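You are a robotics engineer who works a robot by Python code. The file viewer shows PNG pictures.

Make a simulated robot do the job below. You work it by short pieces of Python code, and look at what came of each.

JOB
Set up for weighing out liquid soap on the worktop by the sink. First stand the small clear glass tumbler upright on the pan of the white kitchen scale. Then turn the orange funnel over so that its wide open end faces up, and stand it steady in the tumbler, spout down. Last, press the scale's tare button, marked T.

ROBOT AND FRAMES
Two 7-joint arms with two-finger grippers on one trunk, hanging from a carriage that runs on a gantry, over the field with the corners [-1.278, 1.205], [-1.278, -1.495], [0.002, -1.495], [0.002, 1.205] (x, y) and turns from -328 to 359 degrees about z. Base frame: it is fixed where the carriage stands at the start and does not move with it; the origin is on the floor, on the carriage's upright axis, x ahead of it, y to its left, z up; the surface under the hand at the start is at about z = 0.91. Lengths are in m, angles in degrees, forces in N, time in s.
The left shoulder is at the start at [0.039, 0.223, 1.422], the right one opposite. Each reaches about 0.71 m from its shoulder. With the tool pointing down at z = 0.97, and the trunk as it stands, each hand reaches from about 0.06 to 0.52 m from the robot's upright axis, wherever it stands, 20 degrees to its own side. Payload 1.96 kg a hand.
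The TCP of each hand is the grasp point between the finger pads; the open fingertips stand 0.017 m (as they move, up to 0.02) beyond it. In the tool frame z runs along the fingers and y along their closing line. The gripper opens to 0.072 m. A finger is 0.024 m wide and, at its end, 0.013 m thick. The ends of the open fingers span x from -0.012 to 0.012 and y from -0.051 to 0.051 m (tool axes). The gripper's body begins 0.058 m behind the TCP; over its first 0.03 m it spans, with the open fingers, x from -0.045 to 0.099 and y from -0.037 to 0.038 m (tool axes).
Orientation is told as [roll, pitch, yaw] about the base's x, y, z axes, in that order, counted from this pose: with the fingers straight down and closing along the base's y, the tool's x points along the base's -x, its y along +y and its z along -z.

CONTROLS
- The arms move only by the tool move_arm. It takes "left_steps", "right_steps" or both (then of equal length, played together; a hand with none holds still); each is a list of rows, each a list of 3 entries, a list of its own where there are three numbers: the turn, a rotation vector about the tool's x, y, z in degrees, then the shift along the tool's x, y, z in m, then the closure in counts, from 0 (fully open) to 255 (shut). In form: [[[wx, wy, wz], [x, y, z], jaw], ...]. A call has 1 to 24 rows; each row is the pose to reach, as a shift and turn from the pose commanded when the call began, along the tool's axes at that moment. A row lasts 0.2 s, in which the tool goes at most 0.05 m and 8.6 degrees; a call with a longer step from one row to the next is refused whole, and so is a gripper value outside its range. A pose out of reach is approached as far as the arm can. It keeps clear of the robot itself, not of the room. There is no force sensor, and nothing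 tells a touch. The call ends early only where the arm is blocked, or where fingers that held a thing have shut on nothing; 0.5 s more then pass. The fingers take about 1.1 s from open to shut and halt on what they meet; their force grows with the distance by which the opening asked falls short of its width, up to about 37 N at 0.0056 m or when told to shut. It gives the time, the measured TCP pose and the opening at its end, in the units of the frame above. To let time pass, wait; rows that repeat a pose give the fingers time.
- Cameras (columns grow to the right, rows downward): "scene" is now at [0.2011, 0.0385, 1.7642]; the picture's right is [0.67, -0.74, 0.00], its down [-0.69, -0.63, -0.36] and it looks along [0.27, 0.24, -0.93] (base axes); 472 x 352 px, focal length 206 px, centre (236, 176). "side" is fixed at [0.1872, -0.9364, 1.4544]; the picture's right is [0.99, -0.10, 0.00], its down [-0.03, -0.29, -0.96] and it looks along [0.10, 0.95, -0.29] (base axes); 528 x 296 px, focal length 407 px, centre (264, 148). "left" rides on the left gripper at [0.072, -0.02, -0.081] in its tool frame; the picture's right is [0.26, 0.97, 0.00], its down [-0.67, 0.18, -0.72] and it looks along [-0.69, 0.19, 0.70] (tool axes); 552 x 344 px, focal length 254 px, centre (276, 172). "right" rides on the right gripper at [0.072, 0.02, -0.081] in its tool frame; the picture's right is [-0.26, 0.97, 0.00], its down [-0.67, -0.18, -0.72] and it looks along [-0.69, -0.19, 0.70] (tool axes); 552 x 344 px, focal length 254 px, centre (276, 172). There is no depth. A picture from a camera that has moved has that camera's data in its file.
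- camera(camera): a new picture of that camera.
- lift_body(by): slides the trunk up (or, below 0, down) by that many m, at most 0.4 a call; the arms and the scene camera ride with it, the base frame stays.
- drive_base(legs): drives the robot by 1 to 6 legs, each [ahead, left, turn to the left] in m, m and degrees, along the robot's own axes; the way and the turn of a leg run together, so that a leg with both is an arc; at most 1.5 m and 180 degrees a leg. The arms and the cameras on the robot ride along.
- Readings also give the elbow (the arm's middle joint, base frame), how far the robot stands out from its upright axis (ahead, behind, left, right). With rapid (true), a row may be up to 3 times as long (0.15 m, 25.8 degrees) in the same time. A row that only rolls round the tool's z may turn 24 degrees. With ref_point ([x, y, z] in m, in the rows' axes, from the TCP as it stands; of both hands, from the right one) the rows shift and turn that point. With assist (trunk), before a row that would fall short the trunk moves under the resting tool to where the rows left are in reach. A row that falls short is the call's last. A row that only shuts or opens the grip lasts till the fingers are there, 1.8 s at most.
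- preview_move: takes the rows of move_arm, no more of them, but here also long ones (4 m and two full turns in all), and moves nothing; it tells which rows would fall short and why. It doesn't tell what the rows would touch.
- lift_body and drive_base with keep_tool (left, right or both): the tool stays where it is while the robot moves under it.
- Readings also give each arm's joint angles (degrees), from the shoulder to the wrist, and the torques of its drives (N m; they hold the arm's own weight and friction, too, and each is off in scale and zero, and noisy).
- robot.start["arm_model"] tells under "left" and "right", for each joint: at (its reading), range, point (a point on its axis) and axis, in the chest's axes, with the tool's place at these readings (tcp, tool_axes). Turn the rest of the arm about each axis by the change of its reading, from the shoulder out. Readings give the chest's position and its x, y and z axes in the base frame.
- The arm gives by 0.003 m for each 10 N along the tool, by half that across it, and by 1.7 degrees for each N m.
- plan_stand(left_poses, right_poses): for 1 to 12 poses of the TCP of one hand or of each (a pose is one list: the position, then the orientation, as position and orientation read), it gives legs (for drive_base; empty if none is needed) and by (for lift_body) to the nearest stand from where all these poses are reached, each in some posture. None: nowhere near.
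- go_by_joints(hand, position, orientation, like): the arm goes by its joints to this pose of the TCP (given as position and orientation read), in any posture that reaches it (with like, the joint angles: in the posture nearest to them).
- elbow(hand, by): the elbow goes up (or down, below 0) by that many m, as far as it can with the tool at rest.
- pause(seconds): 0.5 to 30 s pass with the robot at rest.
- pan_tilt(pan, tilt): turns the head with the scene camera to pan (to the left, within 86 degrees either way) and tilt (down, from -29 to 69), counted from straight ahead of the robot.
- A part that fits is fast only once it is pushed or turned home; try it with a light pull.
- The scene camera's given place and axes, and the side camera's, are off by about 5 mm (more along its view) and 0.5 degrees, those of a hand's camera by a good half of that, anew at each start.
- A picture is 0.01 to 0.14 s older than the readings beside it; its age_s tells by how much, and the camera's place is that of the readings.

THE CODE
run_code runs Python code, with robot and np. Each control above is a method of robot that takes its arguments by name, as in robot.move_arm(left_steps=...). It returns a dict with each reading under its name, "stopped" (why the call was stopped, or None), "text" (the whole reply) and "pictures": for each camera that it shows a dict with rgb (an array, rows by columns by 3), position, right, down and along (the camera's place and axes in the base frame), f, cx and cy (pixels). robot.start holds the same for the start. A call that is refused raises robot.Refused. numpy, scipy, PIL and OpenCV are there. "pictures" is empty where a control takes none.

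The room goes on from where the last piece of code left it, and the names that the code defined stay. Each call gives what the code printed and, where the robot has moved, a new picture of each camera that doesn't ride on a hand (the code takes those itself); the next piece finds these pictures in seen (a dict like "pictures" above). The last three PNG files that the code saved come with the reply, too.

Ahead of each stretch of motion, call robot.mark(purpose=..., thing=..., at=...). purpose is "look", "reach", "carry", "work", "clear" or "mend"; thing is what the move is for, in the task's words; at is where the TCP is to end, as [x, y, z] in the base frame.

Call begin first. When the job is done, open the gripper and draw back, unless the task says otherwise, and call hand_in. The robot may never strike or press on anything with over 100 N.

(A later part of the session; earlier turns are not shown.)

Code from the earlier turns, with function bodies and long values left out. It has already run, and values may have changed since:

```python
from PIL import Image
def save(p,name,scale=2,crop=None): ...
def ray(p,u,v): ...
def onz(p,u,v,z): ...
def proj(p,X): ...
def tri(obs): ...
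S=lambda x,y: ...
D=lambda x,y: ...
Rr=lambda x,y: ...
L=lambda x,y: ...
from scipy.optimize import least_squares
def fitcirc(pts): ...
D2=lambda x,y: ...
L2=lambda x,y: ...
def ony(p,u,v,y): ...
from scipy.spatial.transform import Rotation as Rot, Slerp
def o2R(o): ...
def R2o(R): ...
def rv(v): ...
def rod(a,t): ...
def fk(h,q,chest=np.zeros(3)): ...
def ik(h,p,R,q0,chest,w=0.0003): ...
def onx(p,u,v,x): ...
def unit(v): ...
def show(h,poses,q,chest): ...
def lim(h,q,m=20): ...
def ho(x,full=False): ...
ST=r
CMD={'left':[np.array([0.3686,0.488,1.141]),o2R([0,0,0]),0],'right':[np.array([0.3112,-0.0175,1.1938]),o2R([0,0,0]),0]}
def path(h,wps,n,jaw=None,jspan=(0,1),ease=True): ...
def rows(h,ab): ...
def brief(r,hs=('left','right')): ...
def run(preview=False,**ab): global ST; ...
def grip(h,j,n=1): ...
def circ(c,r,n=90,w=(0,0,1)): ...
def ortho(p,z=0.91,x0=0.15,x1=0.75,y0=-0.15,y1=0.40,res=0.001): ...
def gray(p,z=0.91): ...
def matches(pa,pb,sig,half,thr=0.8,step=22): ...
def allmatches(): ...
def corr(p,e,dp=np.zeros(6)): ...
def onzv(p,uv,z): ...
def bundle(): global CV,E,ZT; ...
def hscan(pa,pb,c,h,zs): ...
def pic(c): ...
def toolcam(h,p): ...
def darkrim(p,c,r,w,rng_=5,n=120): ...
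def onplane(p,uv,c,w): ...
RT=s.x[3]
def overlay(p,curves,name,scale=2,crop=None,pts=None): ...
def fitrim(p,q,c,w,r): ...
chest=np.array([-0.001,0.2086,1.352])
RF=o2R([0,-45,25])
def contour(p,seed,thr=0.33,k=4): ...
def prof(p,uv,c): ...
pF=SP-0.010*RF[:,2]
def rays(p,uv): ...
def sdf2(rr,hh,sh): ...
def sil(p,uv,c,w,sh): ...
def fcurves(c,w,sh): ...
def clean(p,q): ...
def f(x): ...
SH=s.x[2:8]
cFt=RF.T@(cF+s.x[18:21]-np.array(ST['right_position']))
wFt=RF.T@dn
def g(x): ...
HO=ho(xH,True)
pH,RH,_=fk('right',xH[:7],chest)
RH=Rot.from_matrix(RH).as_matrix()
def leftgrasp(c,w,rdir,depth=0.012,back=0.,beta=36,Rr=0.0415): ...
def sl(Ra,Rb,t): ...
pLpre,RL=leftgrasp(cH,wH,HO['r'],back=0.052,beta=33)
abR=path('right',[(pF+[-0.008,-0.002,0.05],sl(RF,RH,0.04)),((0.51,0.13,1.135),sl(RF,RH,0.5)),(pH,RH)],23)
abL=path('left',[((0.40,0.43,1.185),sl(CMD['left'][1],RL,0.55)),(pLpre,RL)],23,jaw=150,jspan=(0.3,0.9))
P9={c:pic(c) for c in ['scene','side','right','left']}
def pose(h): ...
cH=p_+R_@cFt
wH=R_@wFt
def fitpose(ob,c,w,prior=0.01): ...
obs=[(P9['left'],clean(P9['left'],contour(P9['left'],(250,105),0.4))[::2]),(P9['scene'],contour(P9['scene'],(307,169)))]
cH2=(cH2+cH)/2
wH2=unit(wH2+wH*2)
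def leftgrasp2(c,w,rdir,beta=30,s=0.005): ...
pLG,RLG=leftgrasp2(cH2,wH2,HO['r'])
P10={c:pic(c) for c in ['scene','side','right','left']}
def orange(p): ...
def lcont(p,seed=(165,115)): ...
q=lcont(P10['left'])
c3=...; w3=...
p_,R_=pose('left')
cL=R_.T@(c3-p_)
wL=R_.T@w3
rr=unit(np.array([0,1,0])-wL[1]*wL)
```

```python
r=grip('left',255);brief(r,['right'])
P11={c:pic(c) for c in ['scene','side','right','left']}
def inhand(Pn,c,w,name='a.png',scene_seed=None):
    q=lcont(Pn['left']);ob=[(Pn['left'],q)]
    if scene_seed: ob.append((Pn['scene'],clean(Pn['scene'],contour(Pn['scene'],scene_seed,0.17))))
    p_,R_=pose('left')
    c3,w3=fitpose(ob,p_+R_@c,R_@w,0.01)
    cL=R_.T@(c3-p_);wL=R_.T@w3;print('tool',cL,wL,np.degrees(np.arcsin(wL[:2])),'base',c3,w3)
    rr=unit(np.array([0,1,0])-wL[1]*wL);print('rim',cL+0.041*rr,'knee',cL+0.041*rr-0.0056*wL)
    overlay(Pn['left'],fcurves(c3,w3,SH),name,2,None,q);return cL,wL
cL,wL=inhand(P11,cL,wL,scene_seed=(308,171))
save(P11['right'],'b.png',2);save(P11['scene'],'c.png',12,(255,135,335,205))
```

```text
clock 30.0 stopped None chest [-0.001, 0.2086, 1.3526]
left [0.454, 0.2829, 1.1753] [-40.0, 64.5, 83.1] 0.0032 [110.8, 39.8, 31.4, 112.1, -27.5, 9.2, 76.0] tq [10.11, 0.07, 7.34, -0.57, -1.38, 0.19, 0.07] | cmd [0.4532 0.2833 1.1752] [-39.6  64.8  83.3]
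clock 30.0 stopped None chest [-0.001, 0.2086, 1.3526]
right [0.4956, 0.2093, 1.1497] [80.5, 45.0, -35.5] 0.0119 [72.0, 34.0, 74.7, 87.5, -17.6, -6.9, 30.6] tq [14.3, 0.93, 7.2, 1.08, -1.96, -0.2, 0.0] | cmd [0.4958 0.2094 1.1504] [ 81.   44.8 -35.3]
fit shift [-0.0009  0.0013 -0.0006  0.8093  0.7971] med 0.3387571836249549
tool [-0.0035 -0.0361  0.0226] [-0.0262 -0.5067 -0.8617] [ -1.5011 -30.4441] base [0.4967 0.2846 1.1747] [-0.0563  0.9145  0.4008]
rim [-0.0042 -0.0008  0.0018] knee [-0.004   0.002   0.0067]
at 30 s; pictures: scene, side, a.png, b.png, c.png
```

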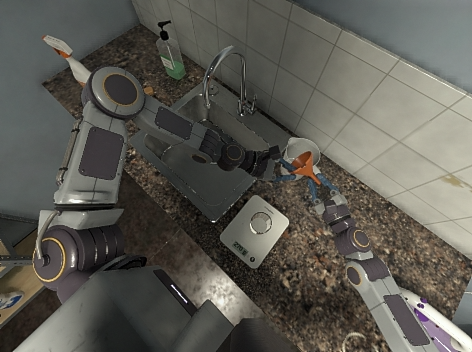

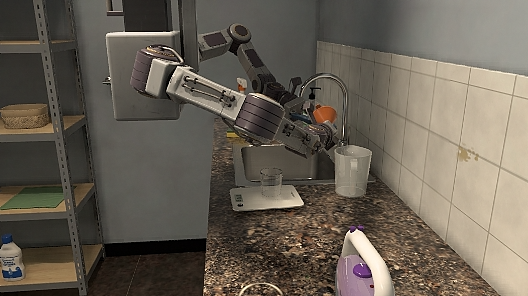

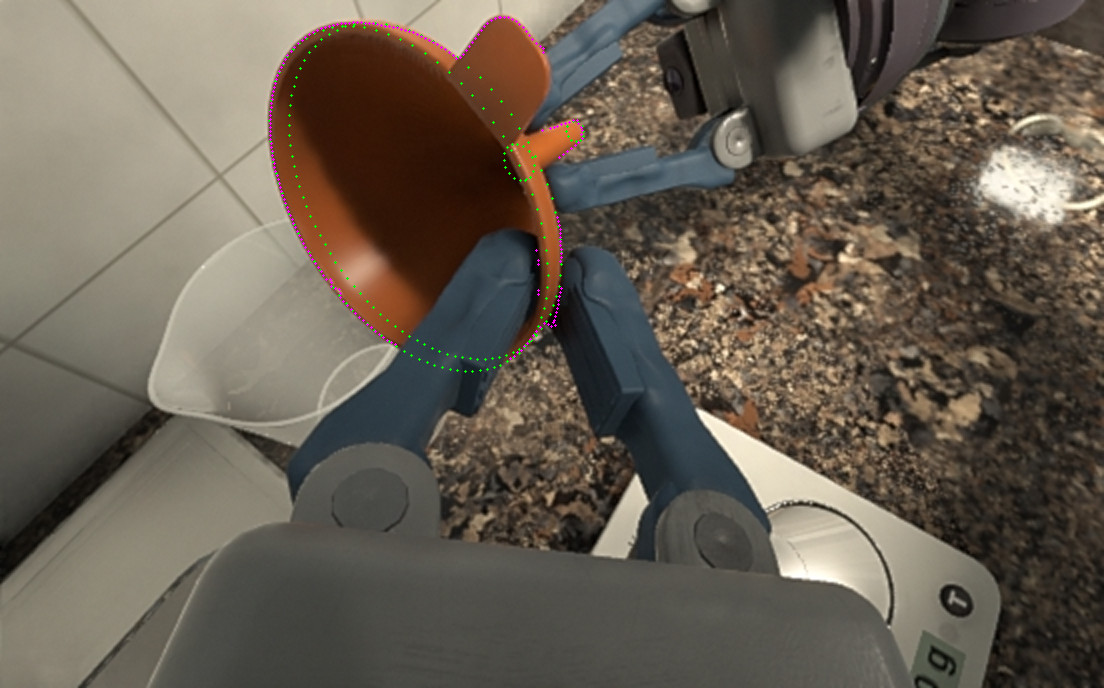

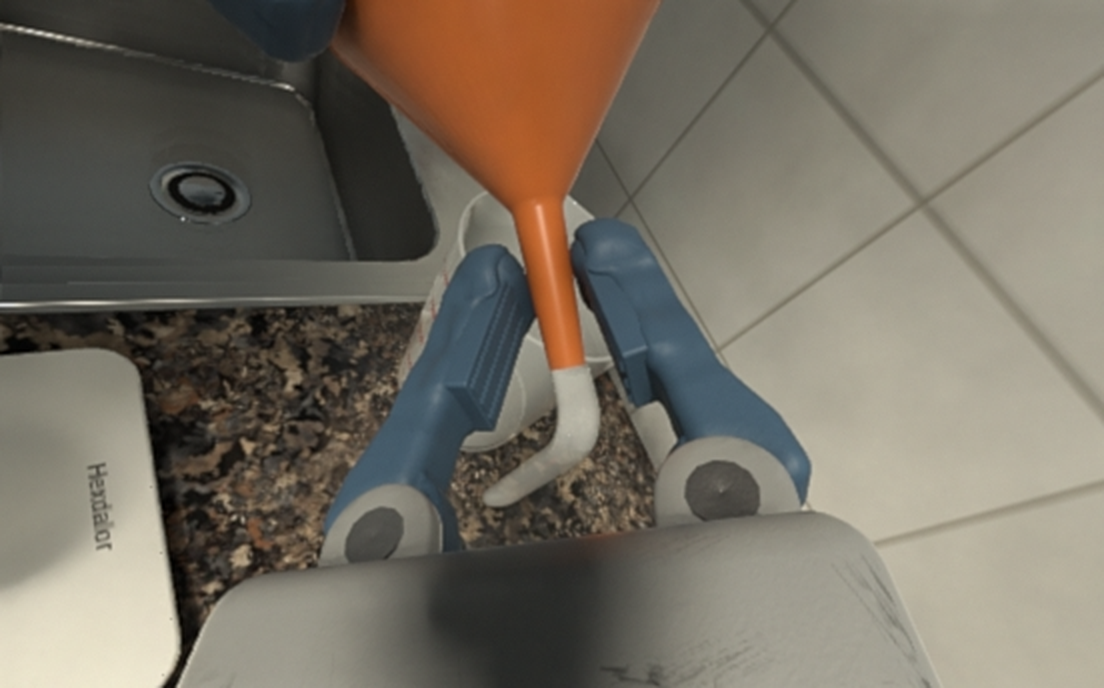

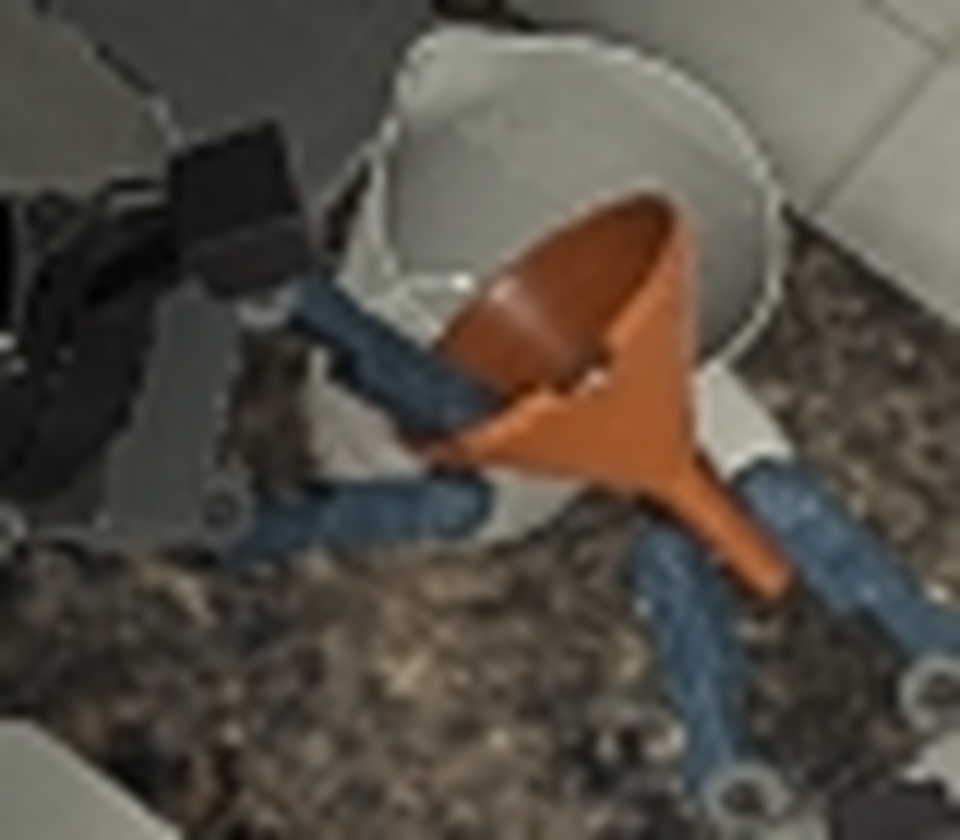

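```python
robot.mark(purpose='clear',thing='orange funnel',at=(pH-0.06*RH[:,2]).tolist())
r=grip('right',150);brief(r,['left'])
P12={c:pic(c) for c in ['scene','side','right','left']}
cL,wL=inhand(P12,cL,wL,scene_seed=(308,171))
save(P12['right'],'b.png',2)
TC=np.array([0.3308,0.255,1.011]);up=np.array([0,0,1.])
def placepose(az,cz,c=None):
    rr=unit(np.array([0,1,0])-wL[1]*wL);A=np.c_[rr,np.cross(wL,rr),wL]
    r=np.array([np.cos(np.radians(az)),np.sin(np.radians(az)),0]);B=np.c_[r,np.cross(up,r),up]
    R=B@A.T;return np.r_[TC[:2],cz]-R@cL,R
for az in [80,90,100,110,120]:
    print(np.degrees(Rot.from_matrix(CMD['left'][1].T@placepose(az,1)[1]).magnitude()))
    show('left',[((az,z),)+placepose(az,z) for z in (1.12,1.028)],np.array(ST['left_joint angles']),chest)
TB=tri([(P9['left'],920/2,538/2),(P10['left'],952/2,601/2),(CV[7],210+297/7,130+906/7),(CV[6],170+251/6,100+728/6)]);print(TB)
for o in [(0,-15,25),(0,-15,45),(0,-15,70),(0,-20,90),(0,0,45)]:
    show('right',[(o,(0.245,0.12,1.02),o2R(o)),(o,TB[0]-o2R(o)@[0.007,0,0.02],o2R(o))],np.array([90,10,45,95,20,10,-10.]),chest)
```

```text
clock 30.8 stopped None chest [-0.001, 0.2086, 1.3526]
right [0.4956, 0.2092, 1.1495] [81.3, 44.8, -35.1] 0.0297 [71.6, 33.9, 74.7, 87.2, -18.2, -7.2, 30.3] tq [13.6, 0.33, 7.0, 1.68, -1.94, -0.23, 0.11] | cmd [0.4958 0.2094 1.1504] [ 81.   44.8 -35.3]
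clock 30.8 stopped None chest [-0.001, 0.2086, 1.3526]
left [0.4538, 0.283, 1.1753] [-39.2, 64.7, 83.7] 0.0032 [110.8, 39.8, 31.5, 112.2, -27.4, 9.1, 76.4] tq [10.49, 0.37, 7.36, -0.8, -1.32, 0.25, -0.1] | cmd [0.4532 0.2833 1.1752] [-39.6  64.8  83.3]
fit shift [-0.0008 -0.001  -0.0001  0.5134  0.8501] med 0.3087969325146616
tool [-0.0031 -0.035   0.023 ] [-0.0414 -0.5135 -0.8571] [ -2.375  -30.8983] base [0.4957 0.2836 1.1743] [-0.0428  0.9219  0.3851]
rim [-0.0042  0.0002  0.0019] knee [-0.0039  0.0031  0.0067]
113.32017875858133
left (80, 1.12) [134.  10.  11. 119. -17. -17.  -4.] 0.0 0.0 elbow [0.24 0.47 1.51]
left (80, 1.028) [114.   8.  10. 110. -19.  -9.  -9.] 0.0 0.0 elbow [0.29 0.46 1.43]
105.98467636968466
left (90, 1.12) [135.  13.  14. 125. -12.  -8.   3.] 0.0 0.0 elbow [0.24 0.48 1.51]
left (90, 1.028) [114.  11.  13. 115. -15.   1.  -4.] 0.0 0.0 elbow [0.28 0.47 1.43]
98.96839379970316
left (100, 1.12) [135.  15.  17. 130.  -7.   1.  11.] 0.0 0.0 elbow [0.24 0.49 1.51]
left (100, 1.028) [114.  13.  15. 120. -12.  10.   3.] 0.0 0.0 elbow [0.28 0.48 1.43]
92.35137005565457
left (110, 1.12) [135.  16.  20. 135.  -3.  11.  21.] 0.0 0.0 elbow [0.24 0.49 1.51]
left (110, 1.028) [113.  13.  17. 124.  -9.  20.  12.] 0.0 0.0 elbow [0.28 0.48 1.43]
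86.23205652161344
left (120, 1.12) [136.  13.  23. 139.   2.  19.  35.] 0.0 0.0 elbow [0.24 0.48 1.52]
left (120, 1.028) [113.  11.  19. 128.  -5.  30.  24.] 0.0 0.0 elbow [0.29 0.47 1.43]
(array([0.2286, 0.1984, 0.9272]), [array([-0.5,  0.6]), array([ 1. , -0.3]), array([-0.1, -0.1]), array([0.1, 0. ])])
right (0, -15, 25) [107.   2.  41. 133.  41.  31.   2.] 0.0 0.0 elbow [ 0.29 -0.    1.41]
right (0, -15, 25) [ 90. -16.  42. 111.  45.  30.   6.] 0.0 0.0 elbow [0.28 0.08 1.33]
right (0, -15, 45) [108.   7.  38. 133.  32.  29. -28.] 0.0 0.0 elbow [ 0.29 -0.03  1.41]
right (0, -15, 45) [ 91. -11.  41. 112.  37.  30. -22.] 0.0 0.0 elbow [0.29 0.05 1.33]
right (0, -15, 70) [110.  11.  34. 132.  23.  22. -61.] 0.0 0.0 elbow [ 0.29 -0.05  1.42]
right (0, -15, 70) [ 92.  -7.  38. 112.  27.  25. -54.] 0.0 0.0 elbow [0.3  0.03 1.34]
right (0, -20, 90) [110.  17.  29. 130.  14.  15. -90.] 0.0 0.0 elbow [ 0.29 -0.08  1.42]
right (0, -20, 90) [ 92.  -1.  35. 112.  16.  20. -83.] 0.0 0.0 elbow [0.3  0.   1.34]
right (0, 0, 45) [111.   1.  41. 125.  38.   7. -23.] 0.0 0.0 elbow [0.29 0.   1.42]
right (0, 0, 45) [ 94. -17.  41. 102.  40.   5. -20.] 0.0 0.0 elbow [0.28 0.08 1.35]
at 31 s; pictures: scene, side, a.png, b.png
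```

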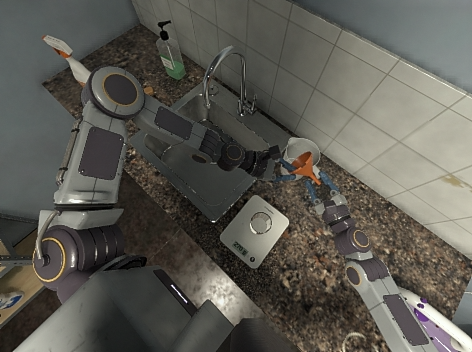

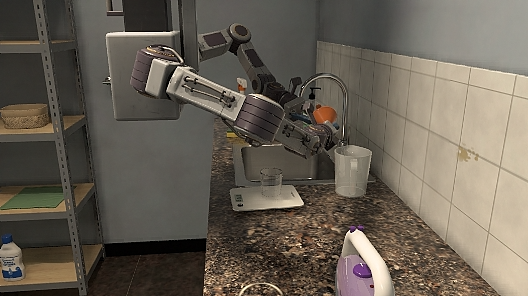

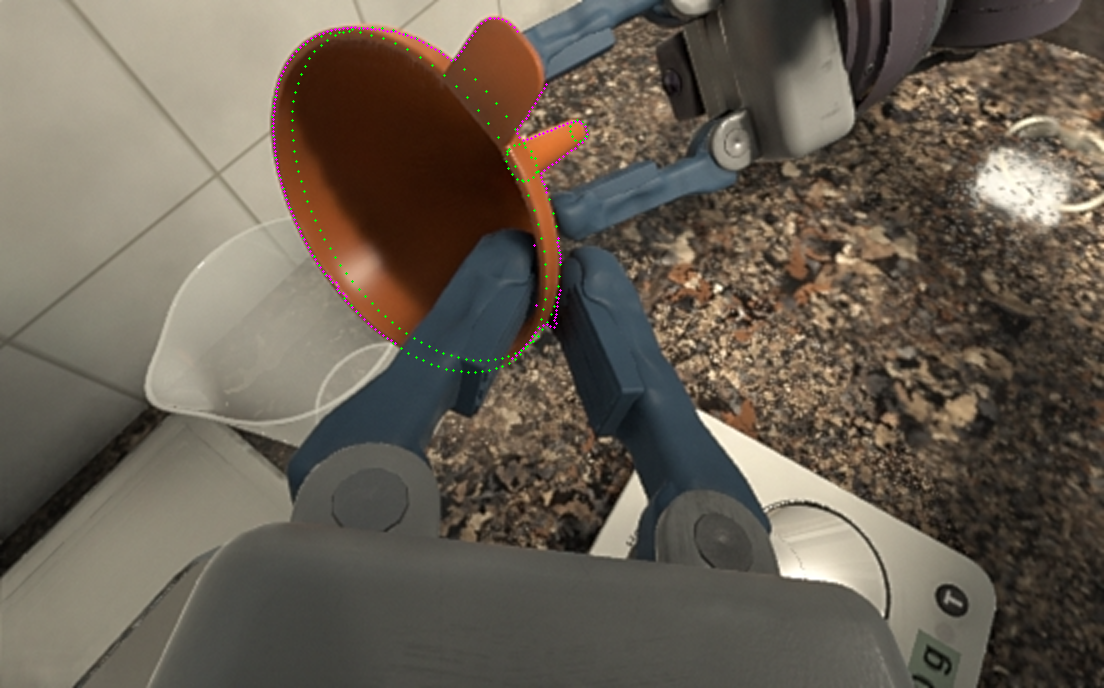

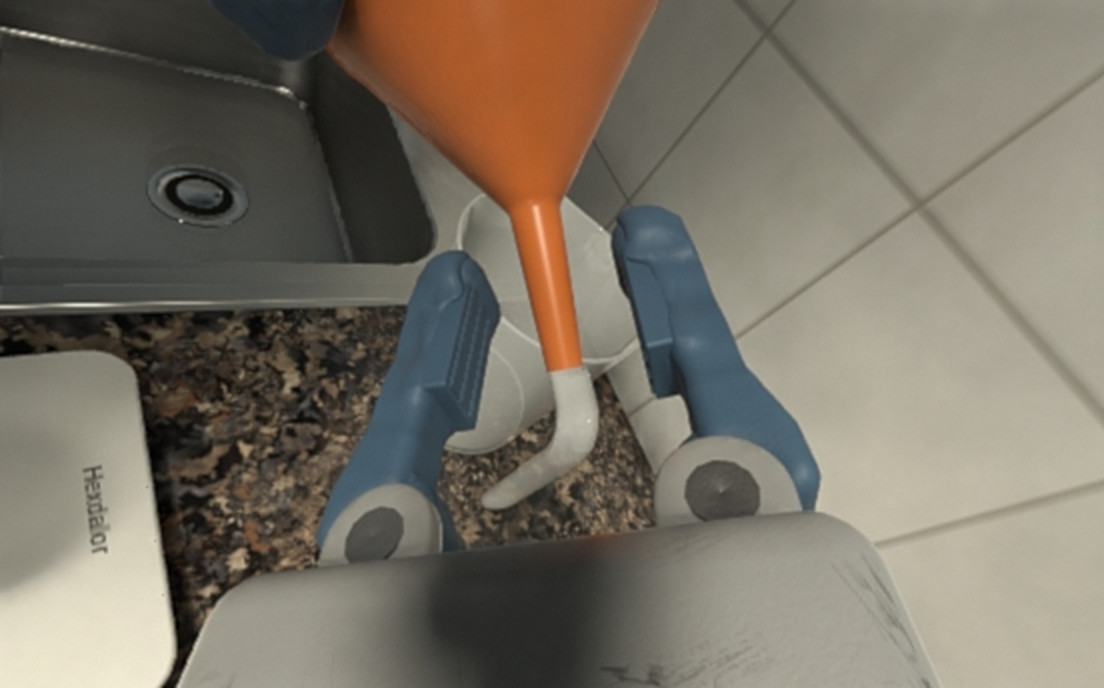

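```python
RP=o2R([0,-15,35]);pW=np.array([0.225,0.125,1.02])
abR=path('right',[(pH-0.05*RH[:,2],RH),((0.37,0.105,1.105),sl(RH,RP,0.5)),(pW,RP)],23,jaw=255,jspan=(0.45,0.9))
pHov,RLP=placepose(105,1.118)
abL=[(CMD['left'][0],CMD['left'][1],255)]*4+path('left',[((0.375,0.298,1.165),sl(CMD['left'][1],RLP,0.55)),(pHov,RLP)],19)
for (pr_,Rr_,_),(pl_,Rl_,_) in list(zip(abR,abL))[1::2]:
    F=np.vstack(fcurves(pl_+Rl_@cL,Rl_@wL,SH))
    G=pr_+np.array([[0,0,0.02],[0,0,-0.03],[0,0,-0.08],[0.085,0.02,-0.085],[0,0,-0.17]])@Rr_.T
    print(np.linalg.norm(F[:,None]-G[None],axis=2).min(0).round(3),F[:,2].min().round(3),G[3].round(2),G[4].round(2))
pv=run(True,right=abR,left=abL)
```

```text
[0.014 0.042 0.092 0.136 0.181] 1.134 [0.41 0.15 1.24] [0.41 0.05 1.17]
[0.031 0.08  0.129 0.166 0.219] 1.134 [0.39 0.12 1.24] [0.39 0.01 1.18]
[0.06  0.108 0.157 0.189 0.246] 1.135 [0.36 0.1  1.23] [ 0.38 -0.01  1.19]
[0.081 0.127 0.175 0.201 0.263] 1.129 [0.34 0.08 1.22] [ 0.38 -0.03  1.2 ]
[0.096 0.137 0.183 0.206 0.269] 1.119 [0.31 0.07 1.2 ] [ 0.37 -0.03  1.21]
[0.108 0.143 0.186 0.212 0.268] 1.107 [0.28 0.07 1.18] [ 0.35 -0.02  1.22]
[0.121 0.149 0.186 0.221 0.251] 1.094 [0.25 0.07 1.16] [ 0.33 -0.    1.22]
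[0.135 0.155 0.181 0.227 0.224] 1.078 [0.21 0.07 1.14] [0.29 0.03 1.22]
[0.149 0.163 0.165 0.23  0.201] 1.058 [0.17 0.07 1.11] [0.25 0.06 1.21]
[0.157 0.154 0.153 0.229 0.187] 1.038 [0.14 0.08 1.09] [0.21 0.08 1.19]
[0.161 0.149 0.148 0.228 0.182] 1.028 [0.13 0.08 1.08] [0.19 0.1  1.19]
every row is in reach
at 31 s; pictures: scene, side
```

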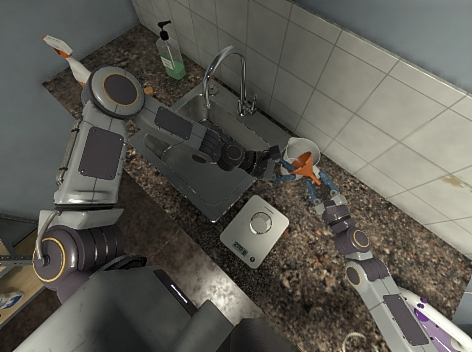

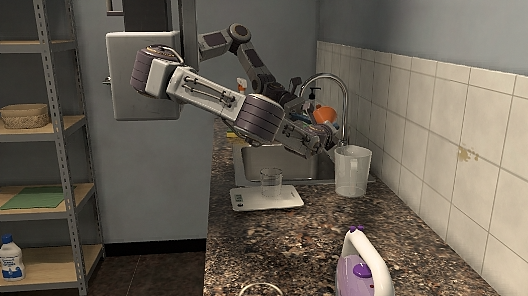

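```python
pW=np.array([0.235,0.125,1.0])
abR=path('right',[(pH-0.05*RH[:,2],RH),((0.37,0.105,1.10),sl(RH,RP,0.5)),(pW,RP)],23,jaw=255,jspan=(0.45,0.9))
pv=run(True,right=abR,left=abL);assert 'every row' in pv['text']
robot.mark(purpose='carry',thing='orange funnel',at=placepose(105,1.028)[0].tolist())
r=run(right=abR,left=abL)
P13={c:pic(c) for c in ['scene','side','right','left']}
p_,R_=pose('left');cB=p_+R_@cL;wB=R_@wL;print(cB,wB)
cv_=fcurves(cB,wB,SH)+[circ(TC,RT)]
overlay(P13['left'],cv_,'a.png');overlay(P13['right'],cv_,'b.png');save(P13['side'],'c.png',10,(225,120,315,215))
```

```text
every row is in reach
clock 36.0 stopped None chest [-0.001, 0.2087, 1.3525]
right [0.2351, 0.1266, 0.9982] [0.1, -15.2, 34.7] 0.0 [97.1, 8.2, 44.4, 130.5, 44.7, 35.7, -15.5] tq [10.1, 0.93, 3.87, 1.74, -0.03, 0.16, 0.09] | cmd [0.235 0.125 1.   ] [ -0. -15.  35.]
left [0.3159, 0.2934, 1.1199] [-30.9, -2.5, 16.5] 0.0032 [135.1, 14.6, 17.3, 132.7, -6.4, 6.7, 15.9] tq [8.61, 1.58, 2.72, -1.55, -0.72, 0.31, -0.11] | cmd [0.3159 0.2942 1.1196] [-30.9  -2.4  16.4]
[0.3309 0.2542 1.1183] [-0.002  -0.0011  1.    ]
at 36 s; pictures: scene, side, a.png, b.png, c.png
```

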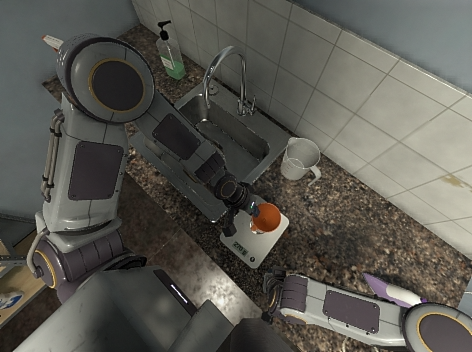

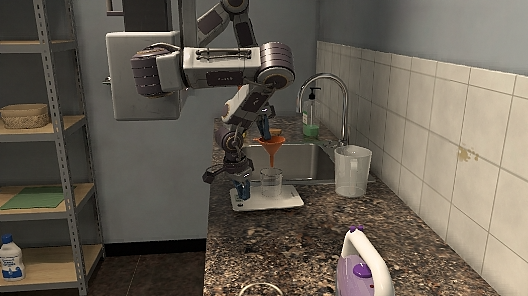

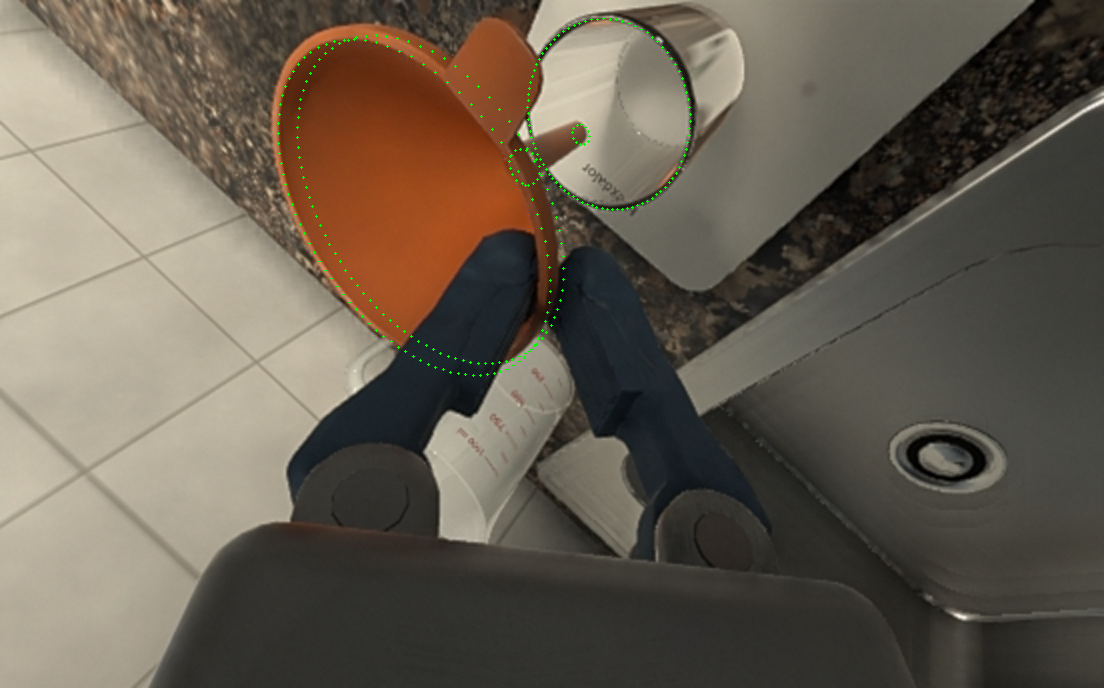

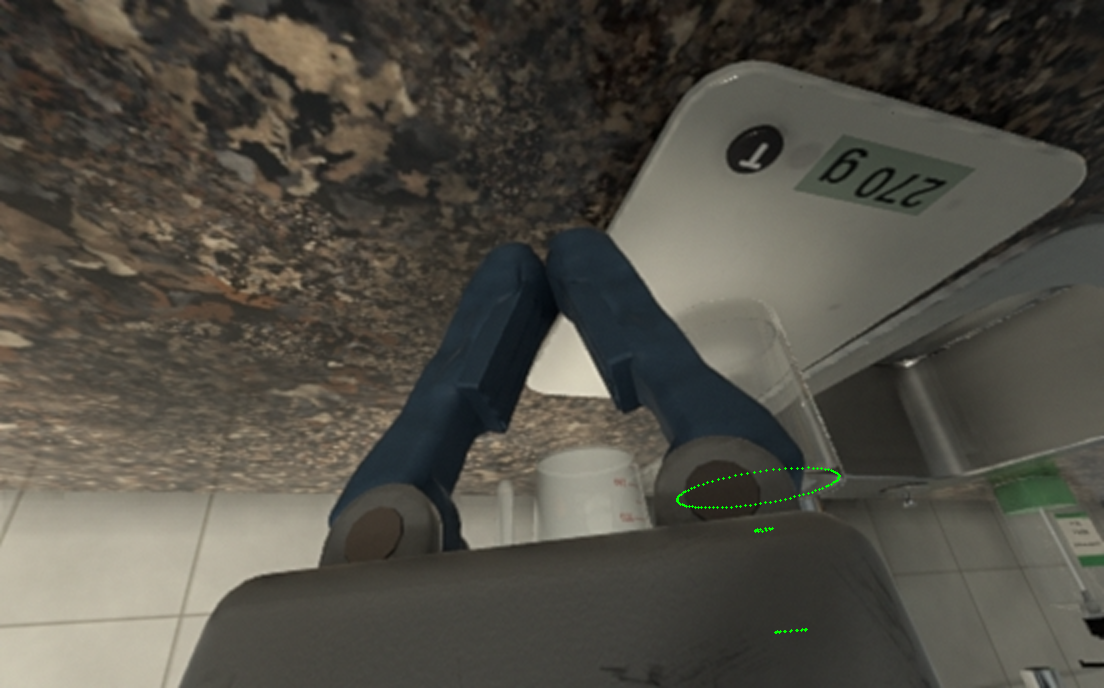

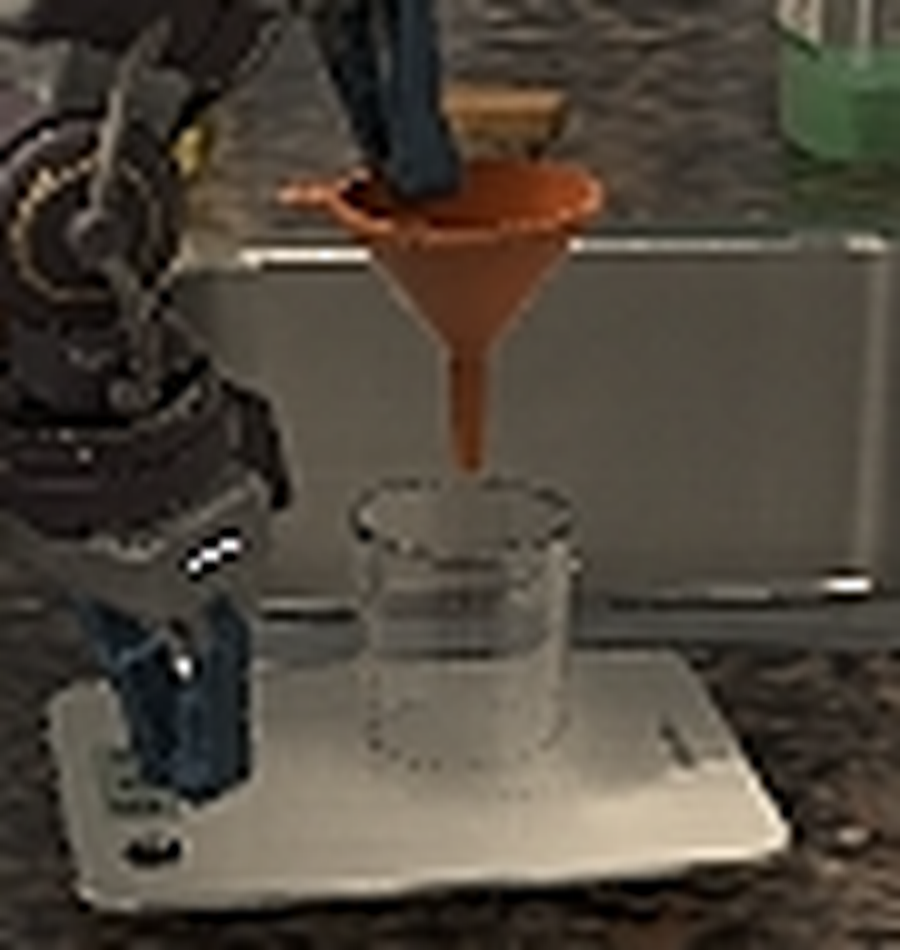

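```python
cL,wL=inhand(P13,cL,wL,scene_seed=(269,219))
q=darkrim(P13['left'],TC,RT,up,4);tc=fitcirc(onzv(P13['left'],q,1.011));print(tc)
p_,R_=pose('left');cB=p_+R_@cL;wB=R_@wL
print('offset',cB[:2]-tc[0])
assert np.linalg.norm(cB[:2]-tc[0])<0.005 and wB[2]>0.998
dR=rv(np.degrees(np.cross(wB,up)))
tgt=np.r_[(tc[0]+TC[:2])/2,1.0315]
pN=CMD['left'][0]+(tgt-dR@R_@cL-p_);RN=dR@CMD['left'][1]
r=run(left=path('left',[(pN,RN)],8))
P14={c:pic(c) for c in ['scene','side','right','left']}
save(P14['left'],'a.png');save(P14['right'],'b.png');save(P14['side'],'c.png',12,(235,140,315,215))
```

```text
fit shift [-0.0007 -0.0025  0.0001 -0.7994 -0.6112] med 0.5835769442451797
tool [-0.0018 -0.0369  0.0239] [-0.025  -0.5192 -0.8543] [ -1.4349 -31.2759] base [0.3301 0.2518 1.1184] [-0.0159 -0.0118  0.9998]
rim [-0.0024 -0.0019  0.0027] knee [-0.0022  0.001   0.0075]
(array([0.3297, 0.2551]), np.float64(0.03383340170408347), np.float64(0.0024140587446177947))
offset [ 0.0005 -0.0034]
clock 38.0 stopped None chest [-0.001, 0.2085, 1.3525]
left [0.3158, 0.2963, 1.0331] [-31.5, -1.3, 16.5] 0.0032 [114.5, 13.9, 15.0, 122.4, -11.8, 13.5, 6.5] tq [8.96, 1.02, 2.6, -0.75, -0.62, 0.41, -0.09] | cmd [0.316  0.2975 1.0324] [-31.3  -1.3  16.4]
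at 38 s; pictures: scene, side, a.png, b.png, c.png
```

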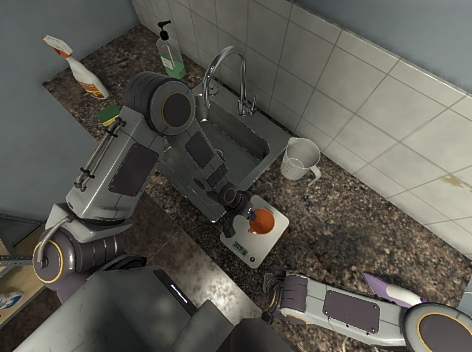

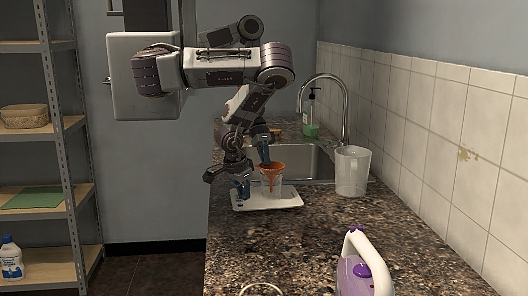

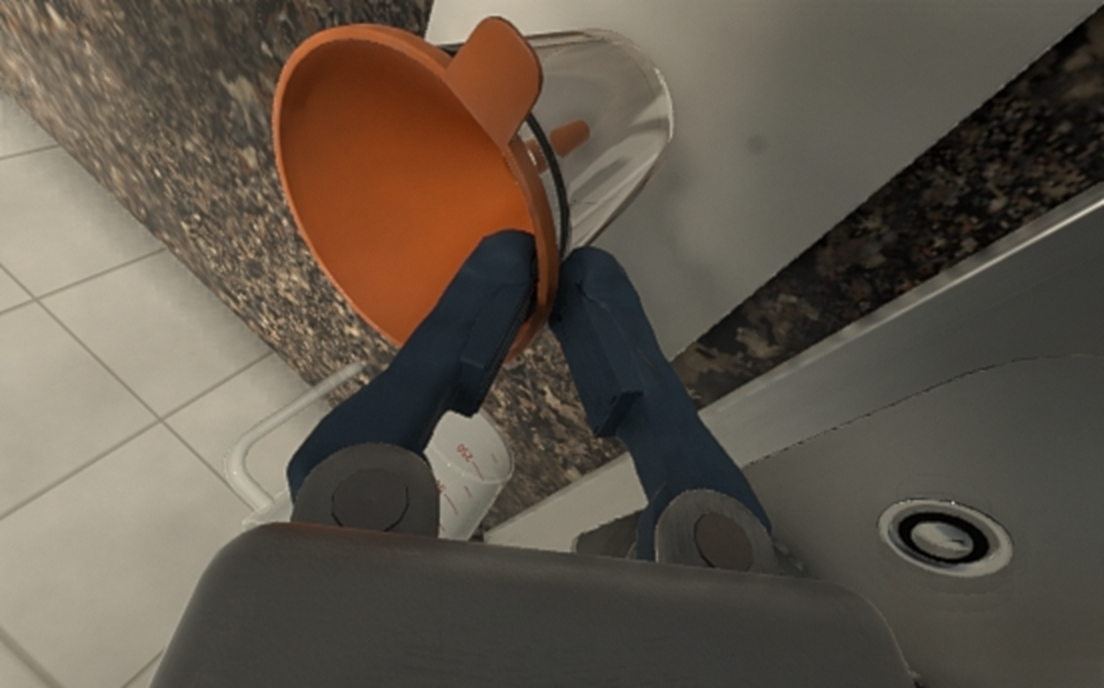

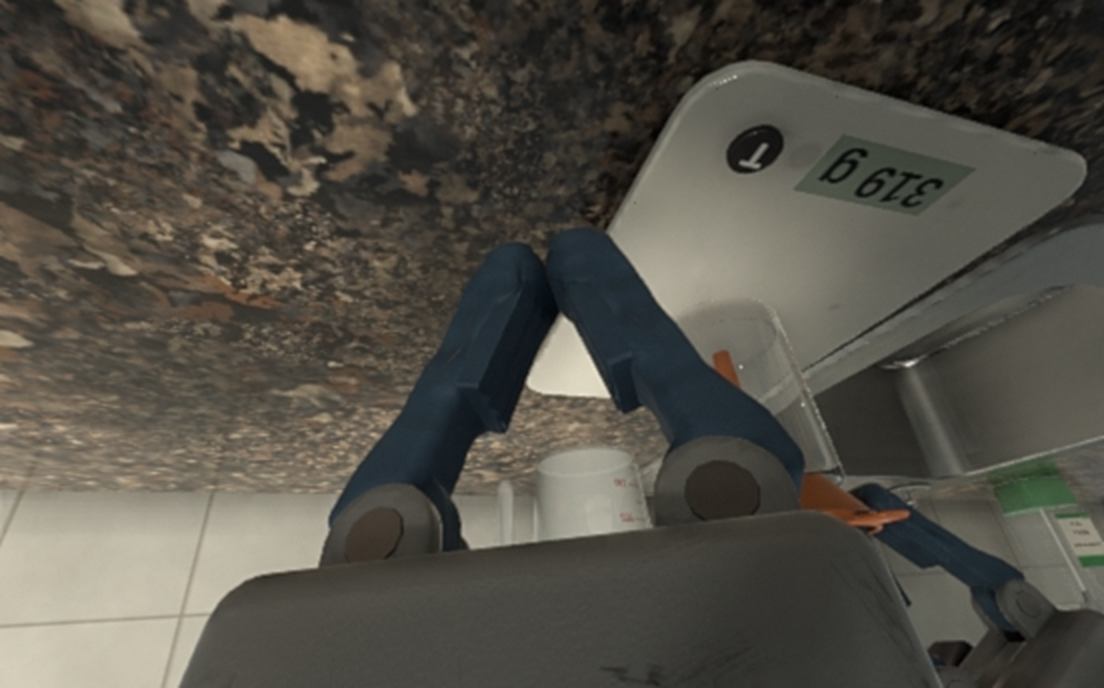

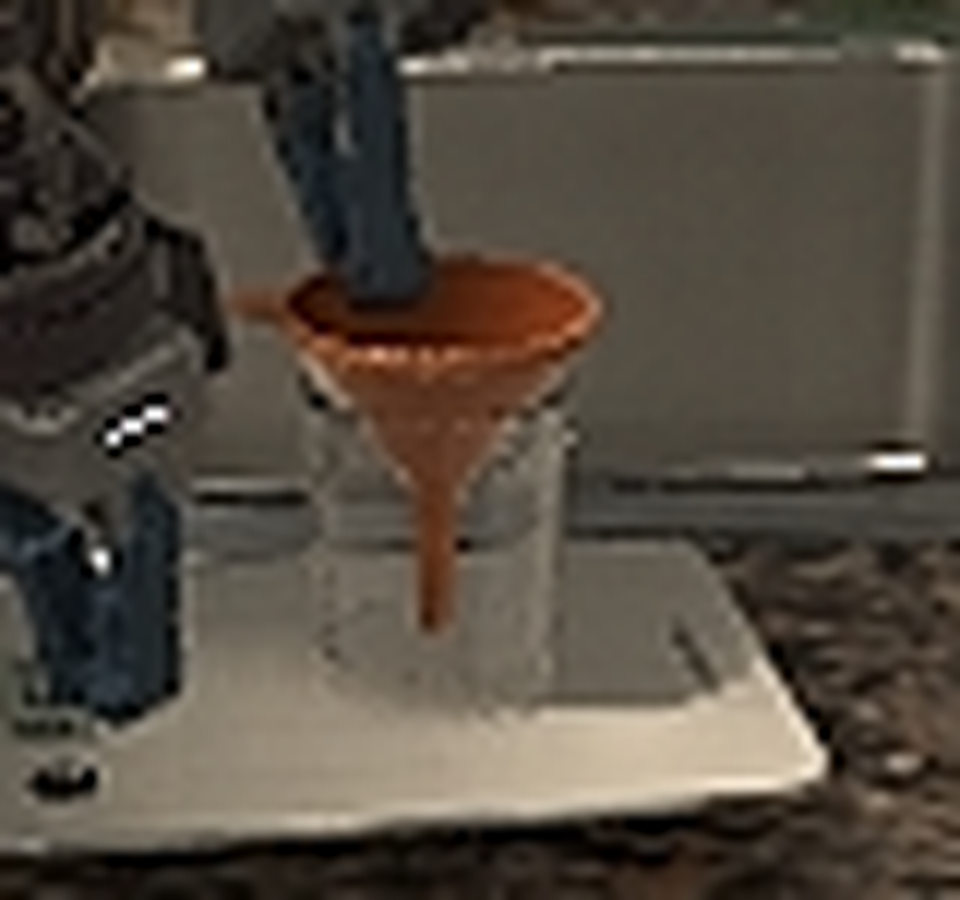

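```python
cL,wL=inhand(P14,cL,wL,scene_seed=(266,223))
p_,R_=pose('left');cB=p_+R_@cL;wB=R_@wL
T_=(circ(np.r_[tgt[:2],1.011],0.034)-p_)@R_;k=np.argsort(np.linalg.norm(T_-[0,0.004,0.02],axis=1))[:5];print(T_[k])
print('tip',tri([(P14['left'],580/2,131/2),(P14['right'],720/2,353/2)]),cB-SH[4]*wB)
X=circ(np.r_[tgt[:2],1.011],0.0328,12)-cB;hh=-X@wB;print('gap',sdf2(np.sqrt((X**2).sum(1)-hh**2),hh,SH))
overlay(P14['left'],fcurves(cB,wB,SH)+[circ(np.r_[tgt[:2],1.011],RT)],'a.png',5,(130,0,350,200))
Image.fromarray(P14['right']['rgb']).crop((320,135,490,300)).resize((1020,990),Image.LANCZOS).rotate(180).save('b.png')
```

```text
fit shift [ 0.0016  0.0011  0.0008  0.1331 -0.5187] med 0.5120837286681688
tool [-0.0037 -0.0368  0.023 ] [-0.0247 -0.5271 -0.8494] [ -1.4152 -31.8113] base [0.3317 0.2557 1.0328] [ 0.0035 -0.0048  1.    ]
rim [-0.0043 -0.002   0.0014] knee [-0.0042  0.001   0.0062]
[[-0.0007  0.0033  0.0239]
 [ 0.0016  0.0032  0.0239]
 [-0.0031  0.0033  0.024 ]
 [ 0.004   0.0029  0.024 ]
 [-0.0055  0.0032  0.0241]]
tip (array([0.3305, 0.2558, 0.9418]), [array([-0.2,  0.1]), array([ 0.1, -0.1])]) [0.3313 0.2562 0.9419]
gap [0.0019 0.0018 0.002  0.0025 0.0032 0.0038 0.0042 0.0043 0.004  0.0035
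 0.0029 0.0023]
at 38 s; pictures: a.png, b.png
```

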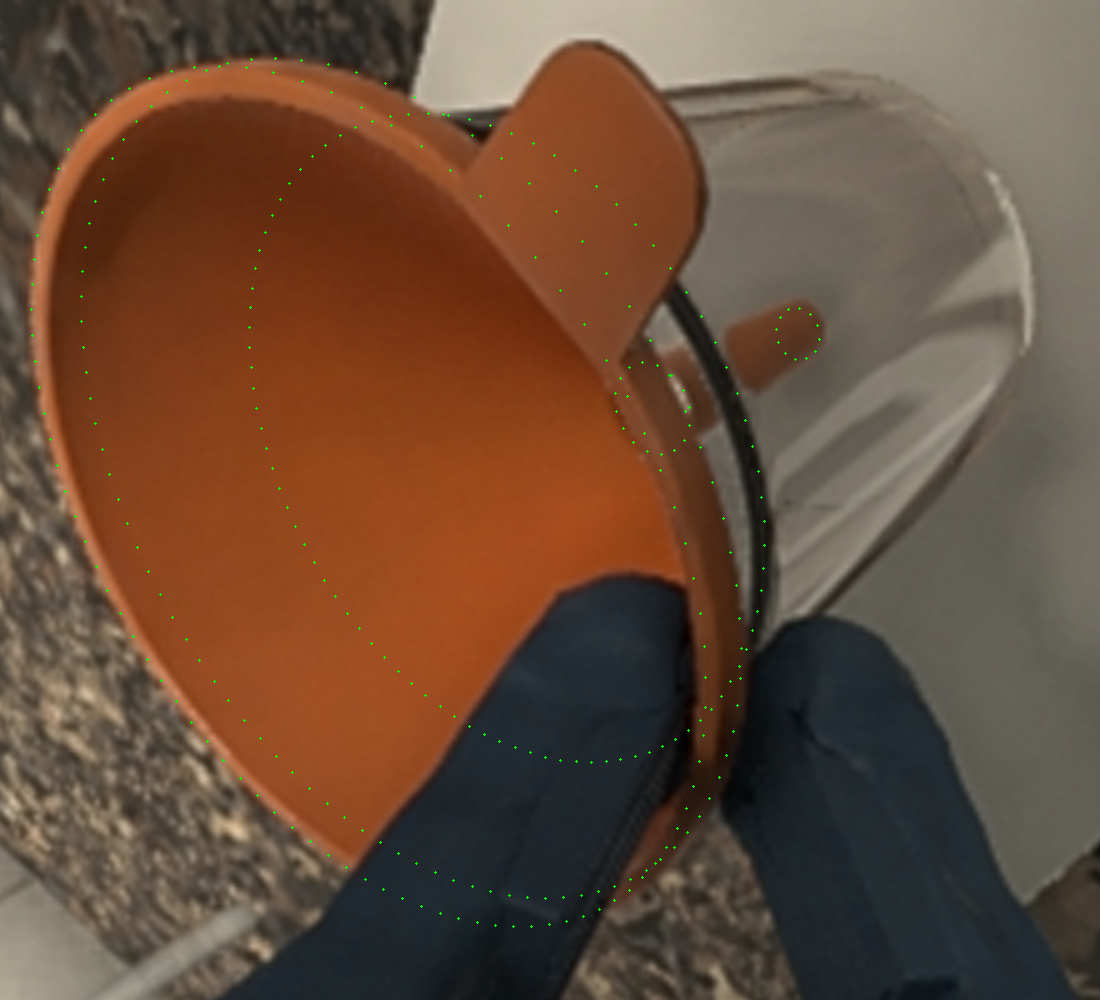

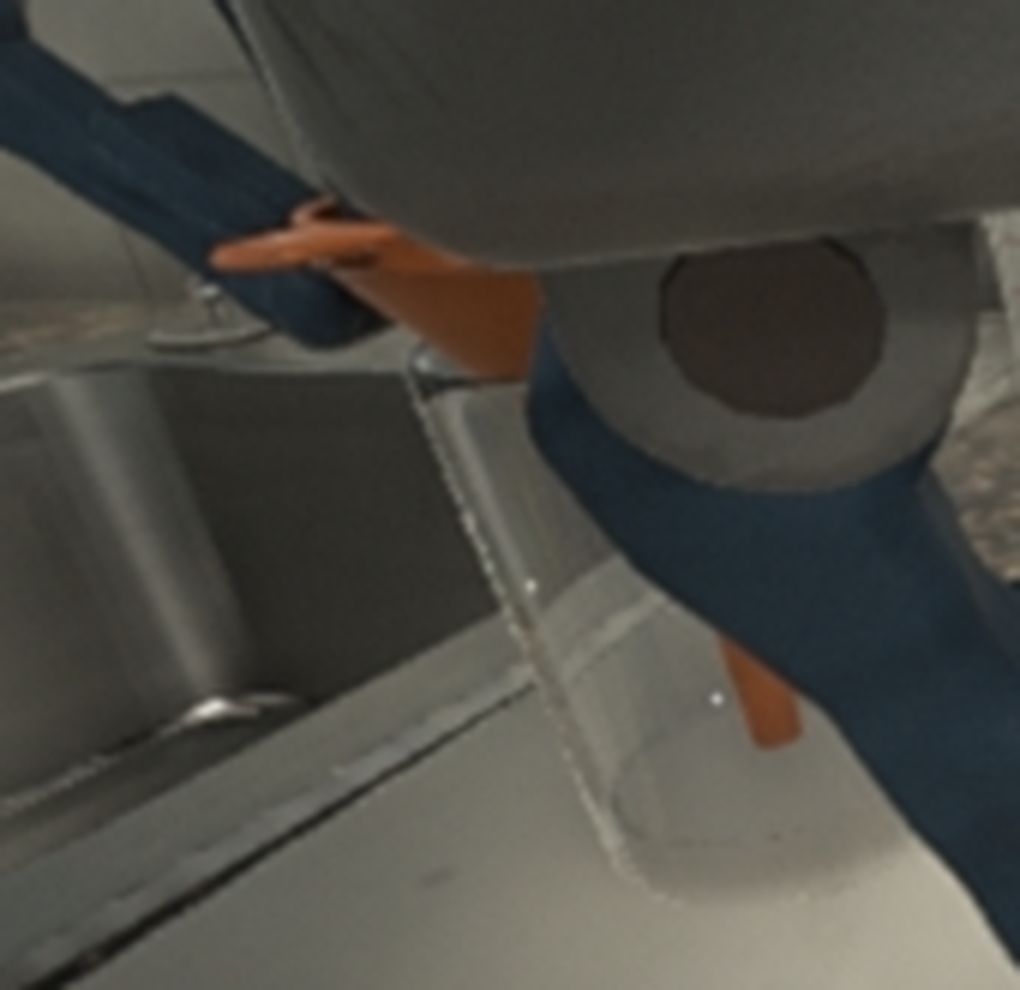

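```python
pOut=np.array([0.31,0.42,1.17])
robot.mark(purpose='clear',thing='orange funnel',at=pOut.tolist())
r=grip('left',185)
P15={c:pic(c) for c in ['scene','side','right','left']}
cL2,wL2=inhand(P15,cL,wL,scene_seed=(266,223))
save(P15['right'],'b.png');save(P15['side'],'c.png',12,(235,140,315,215))
```

```text
clock 38.8 stopped None chest [-0.001, 0.2087, 1.3525]
left [0.3158, 0.2966, 1.0329] [-31.5, -1.6, 16.4] 0.0199 [114.5, 13.9, 15.0, 122.4, -11.8, 13.5, 6.4] tq [9.32, 1.39, 3.08, -0.42, -0.72, 0.25, -0.09] | cmd [0.316  0.2975 1.0324] [-31.3  -1.3  16.4]
fit shift [-0.0003 -0.0006 -0.0001 -0.0781 -0.5255] med 0.4655745114643555
tool [-0.0032 -0.0371  0.0234] [-0.0208 -0.5343 -0.845 ] [ -1.1918 -32.2964] base [0.3312 0.2554 1.0325] [-0.0029 -0.0155  0.9999]
rim [-0.0037 -0.0025  0.0015] knee [-0.0036  0.0005  0.0062]
at 39 s; pictures: scene, side, a.png, b.png, c.png
```

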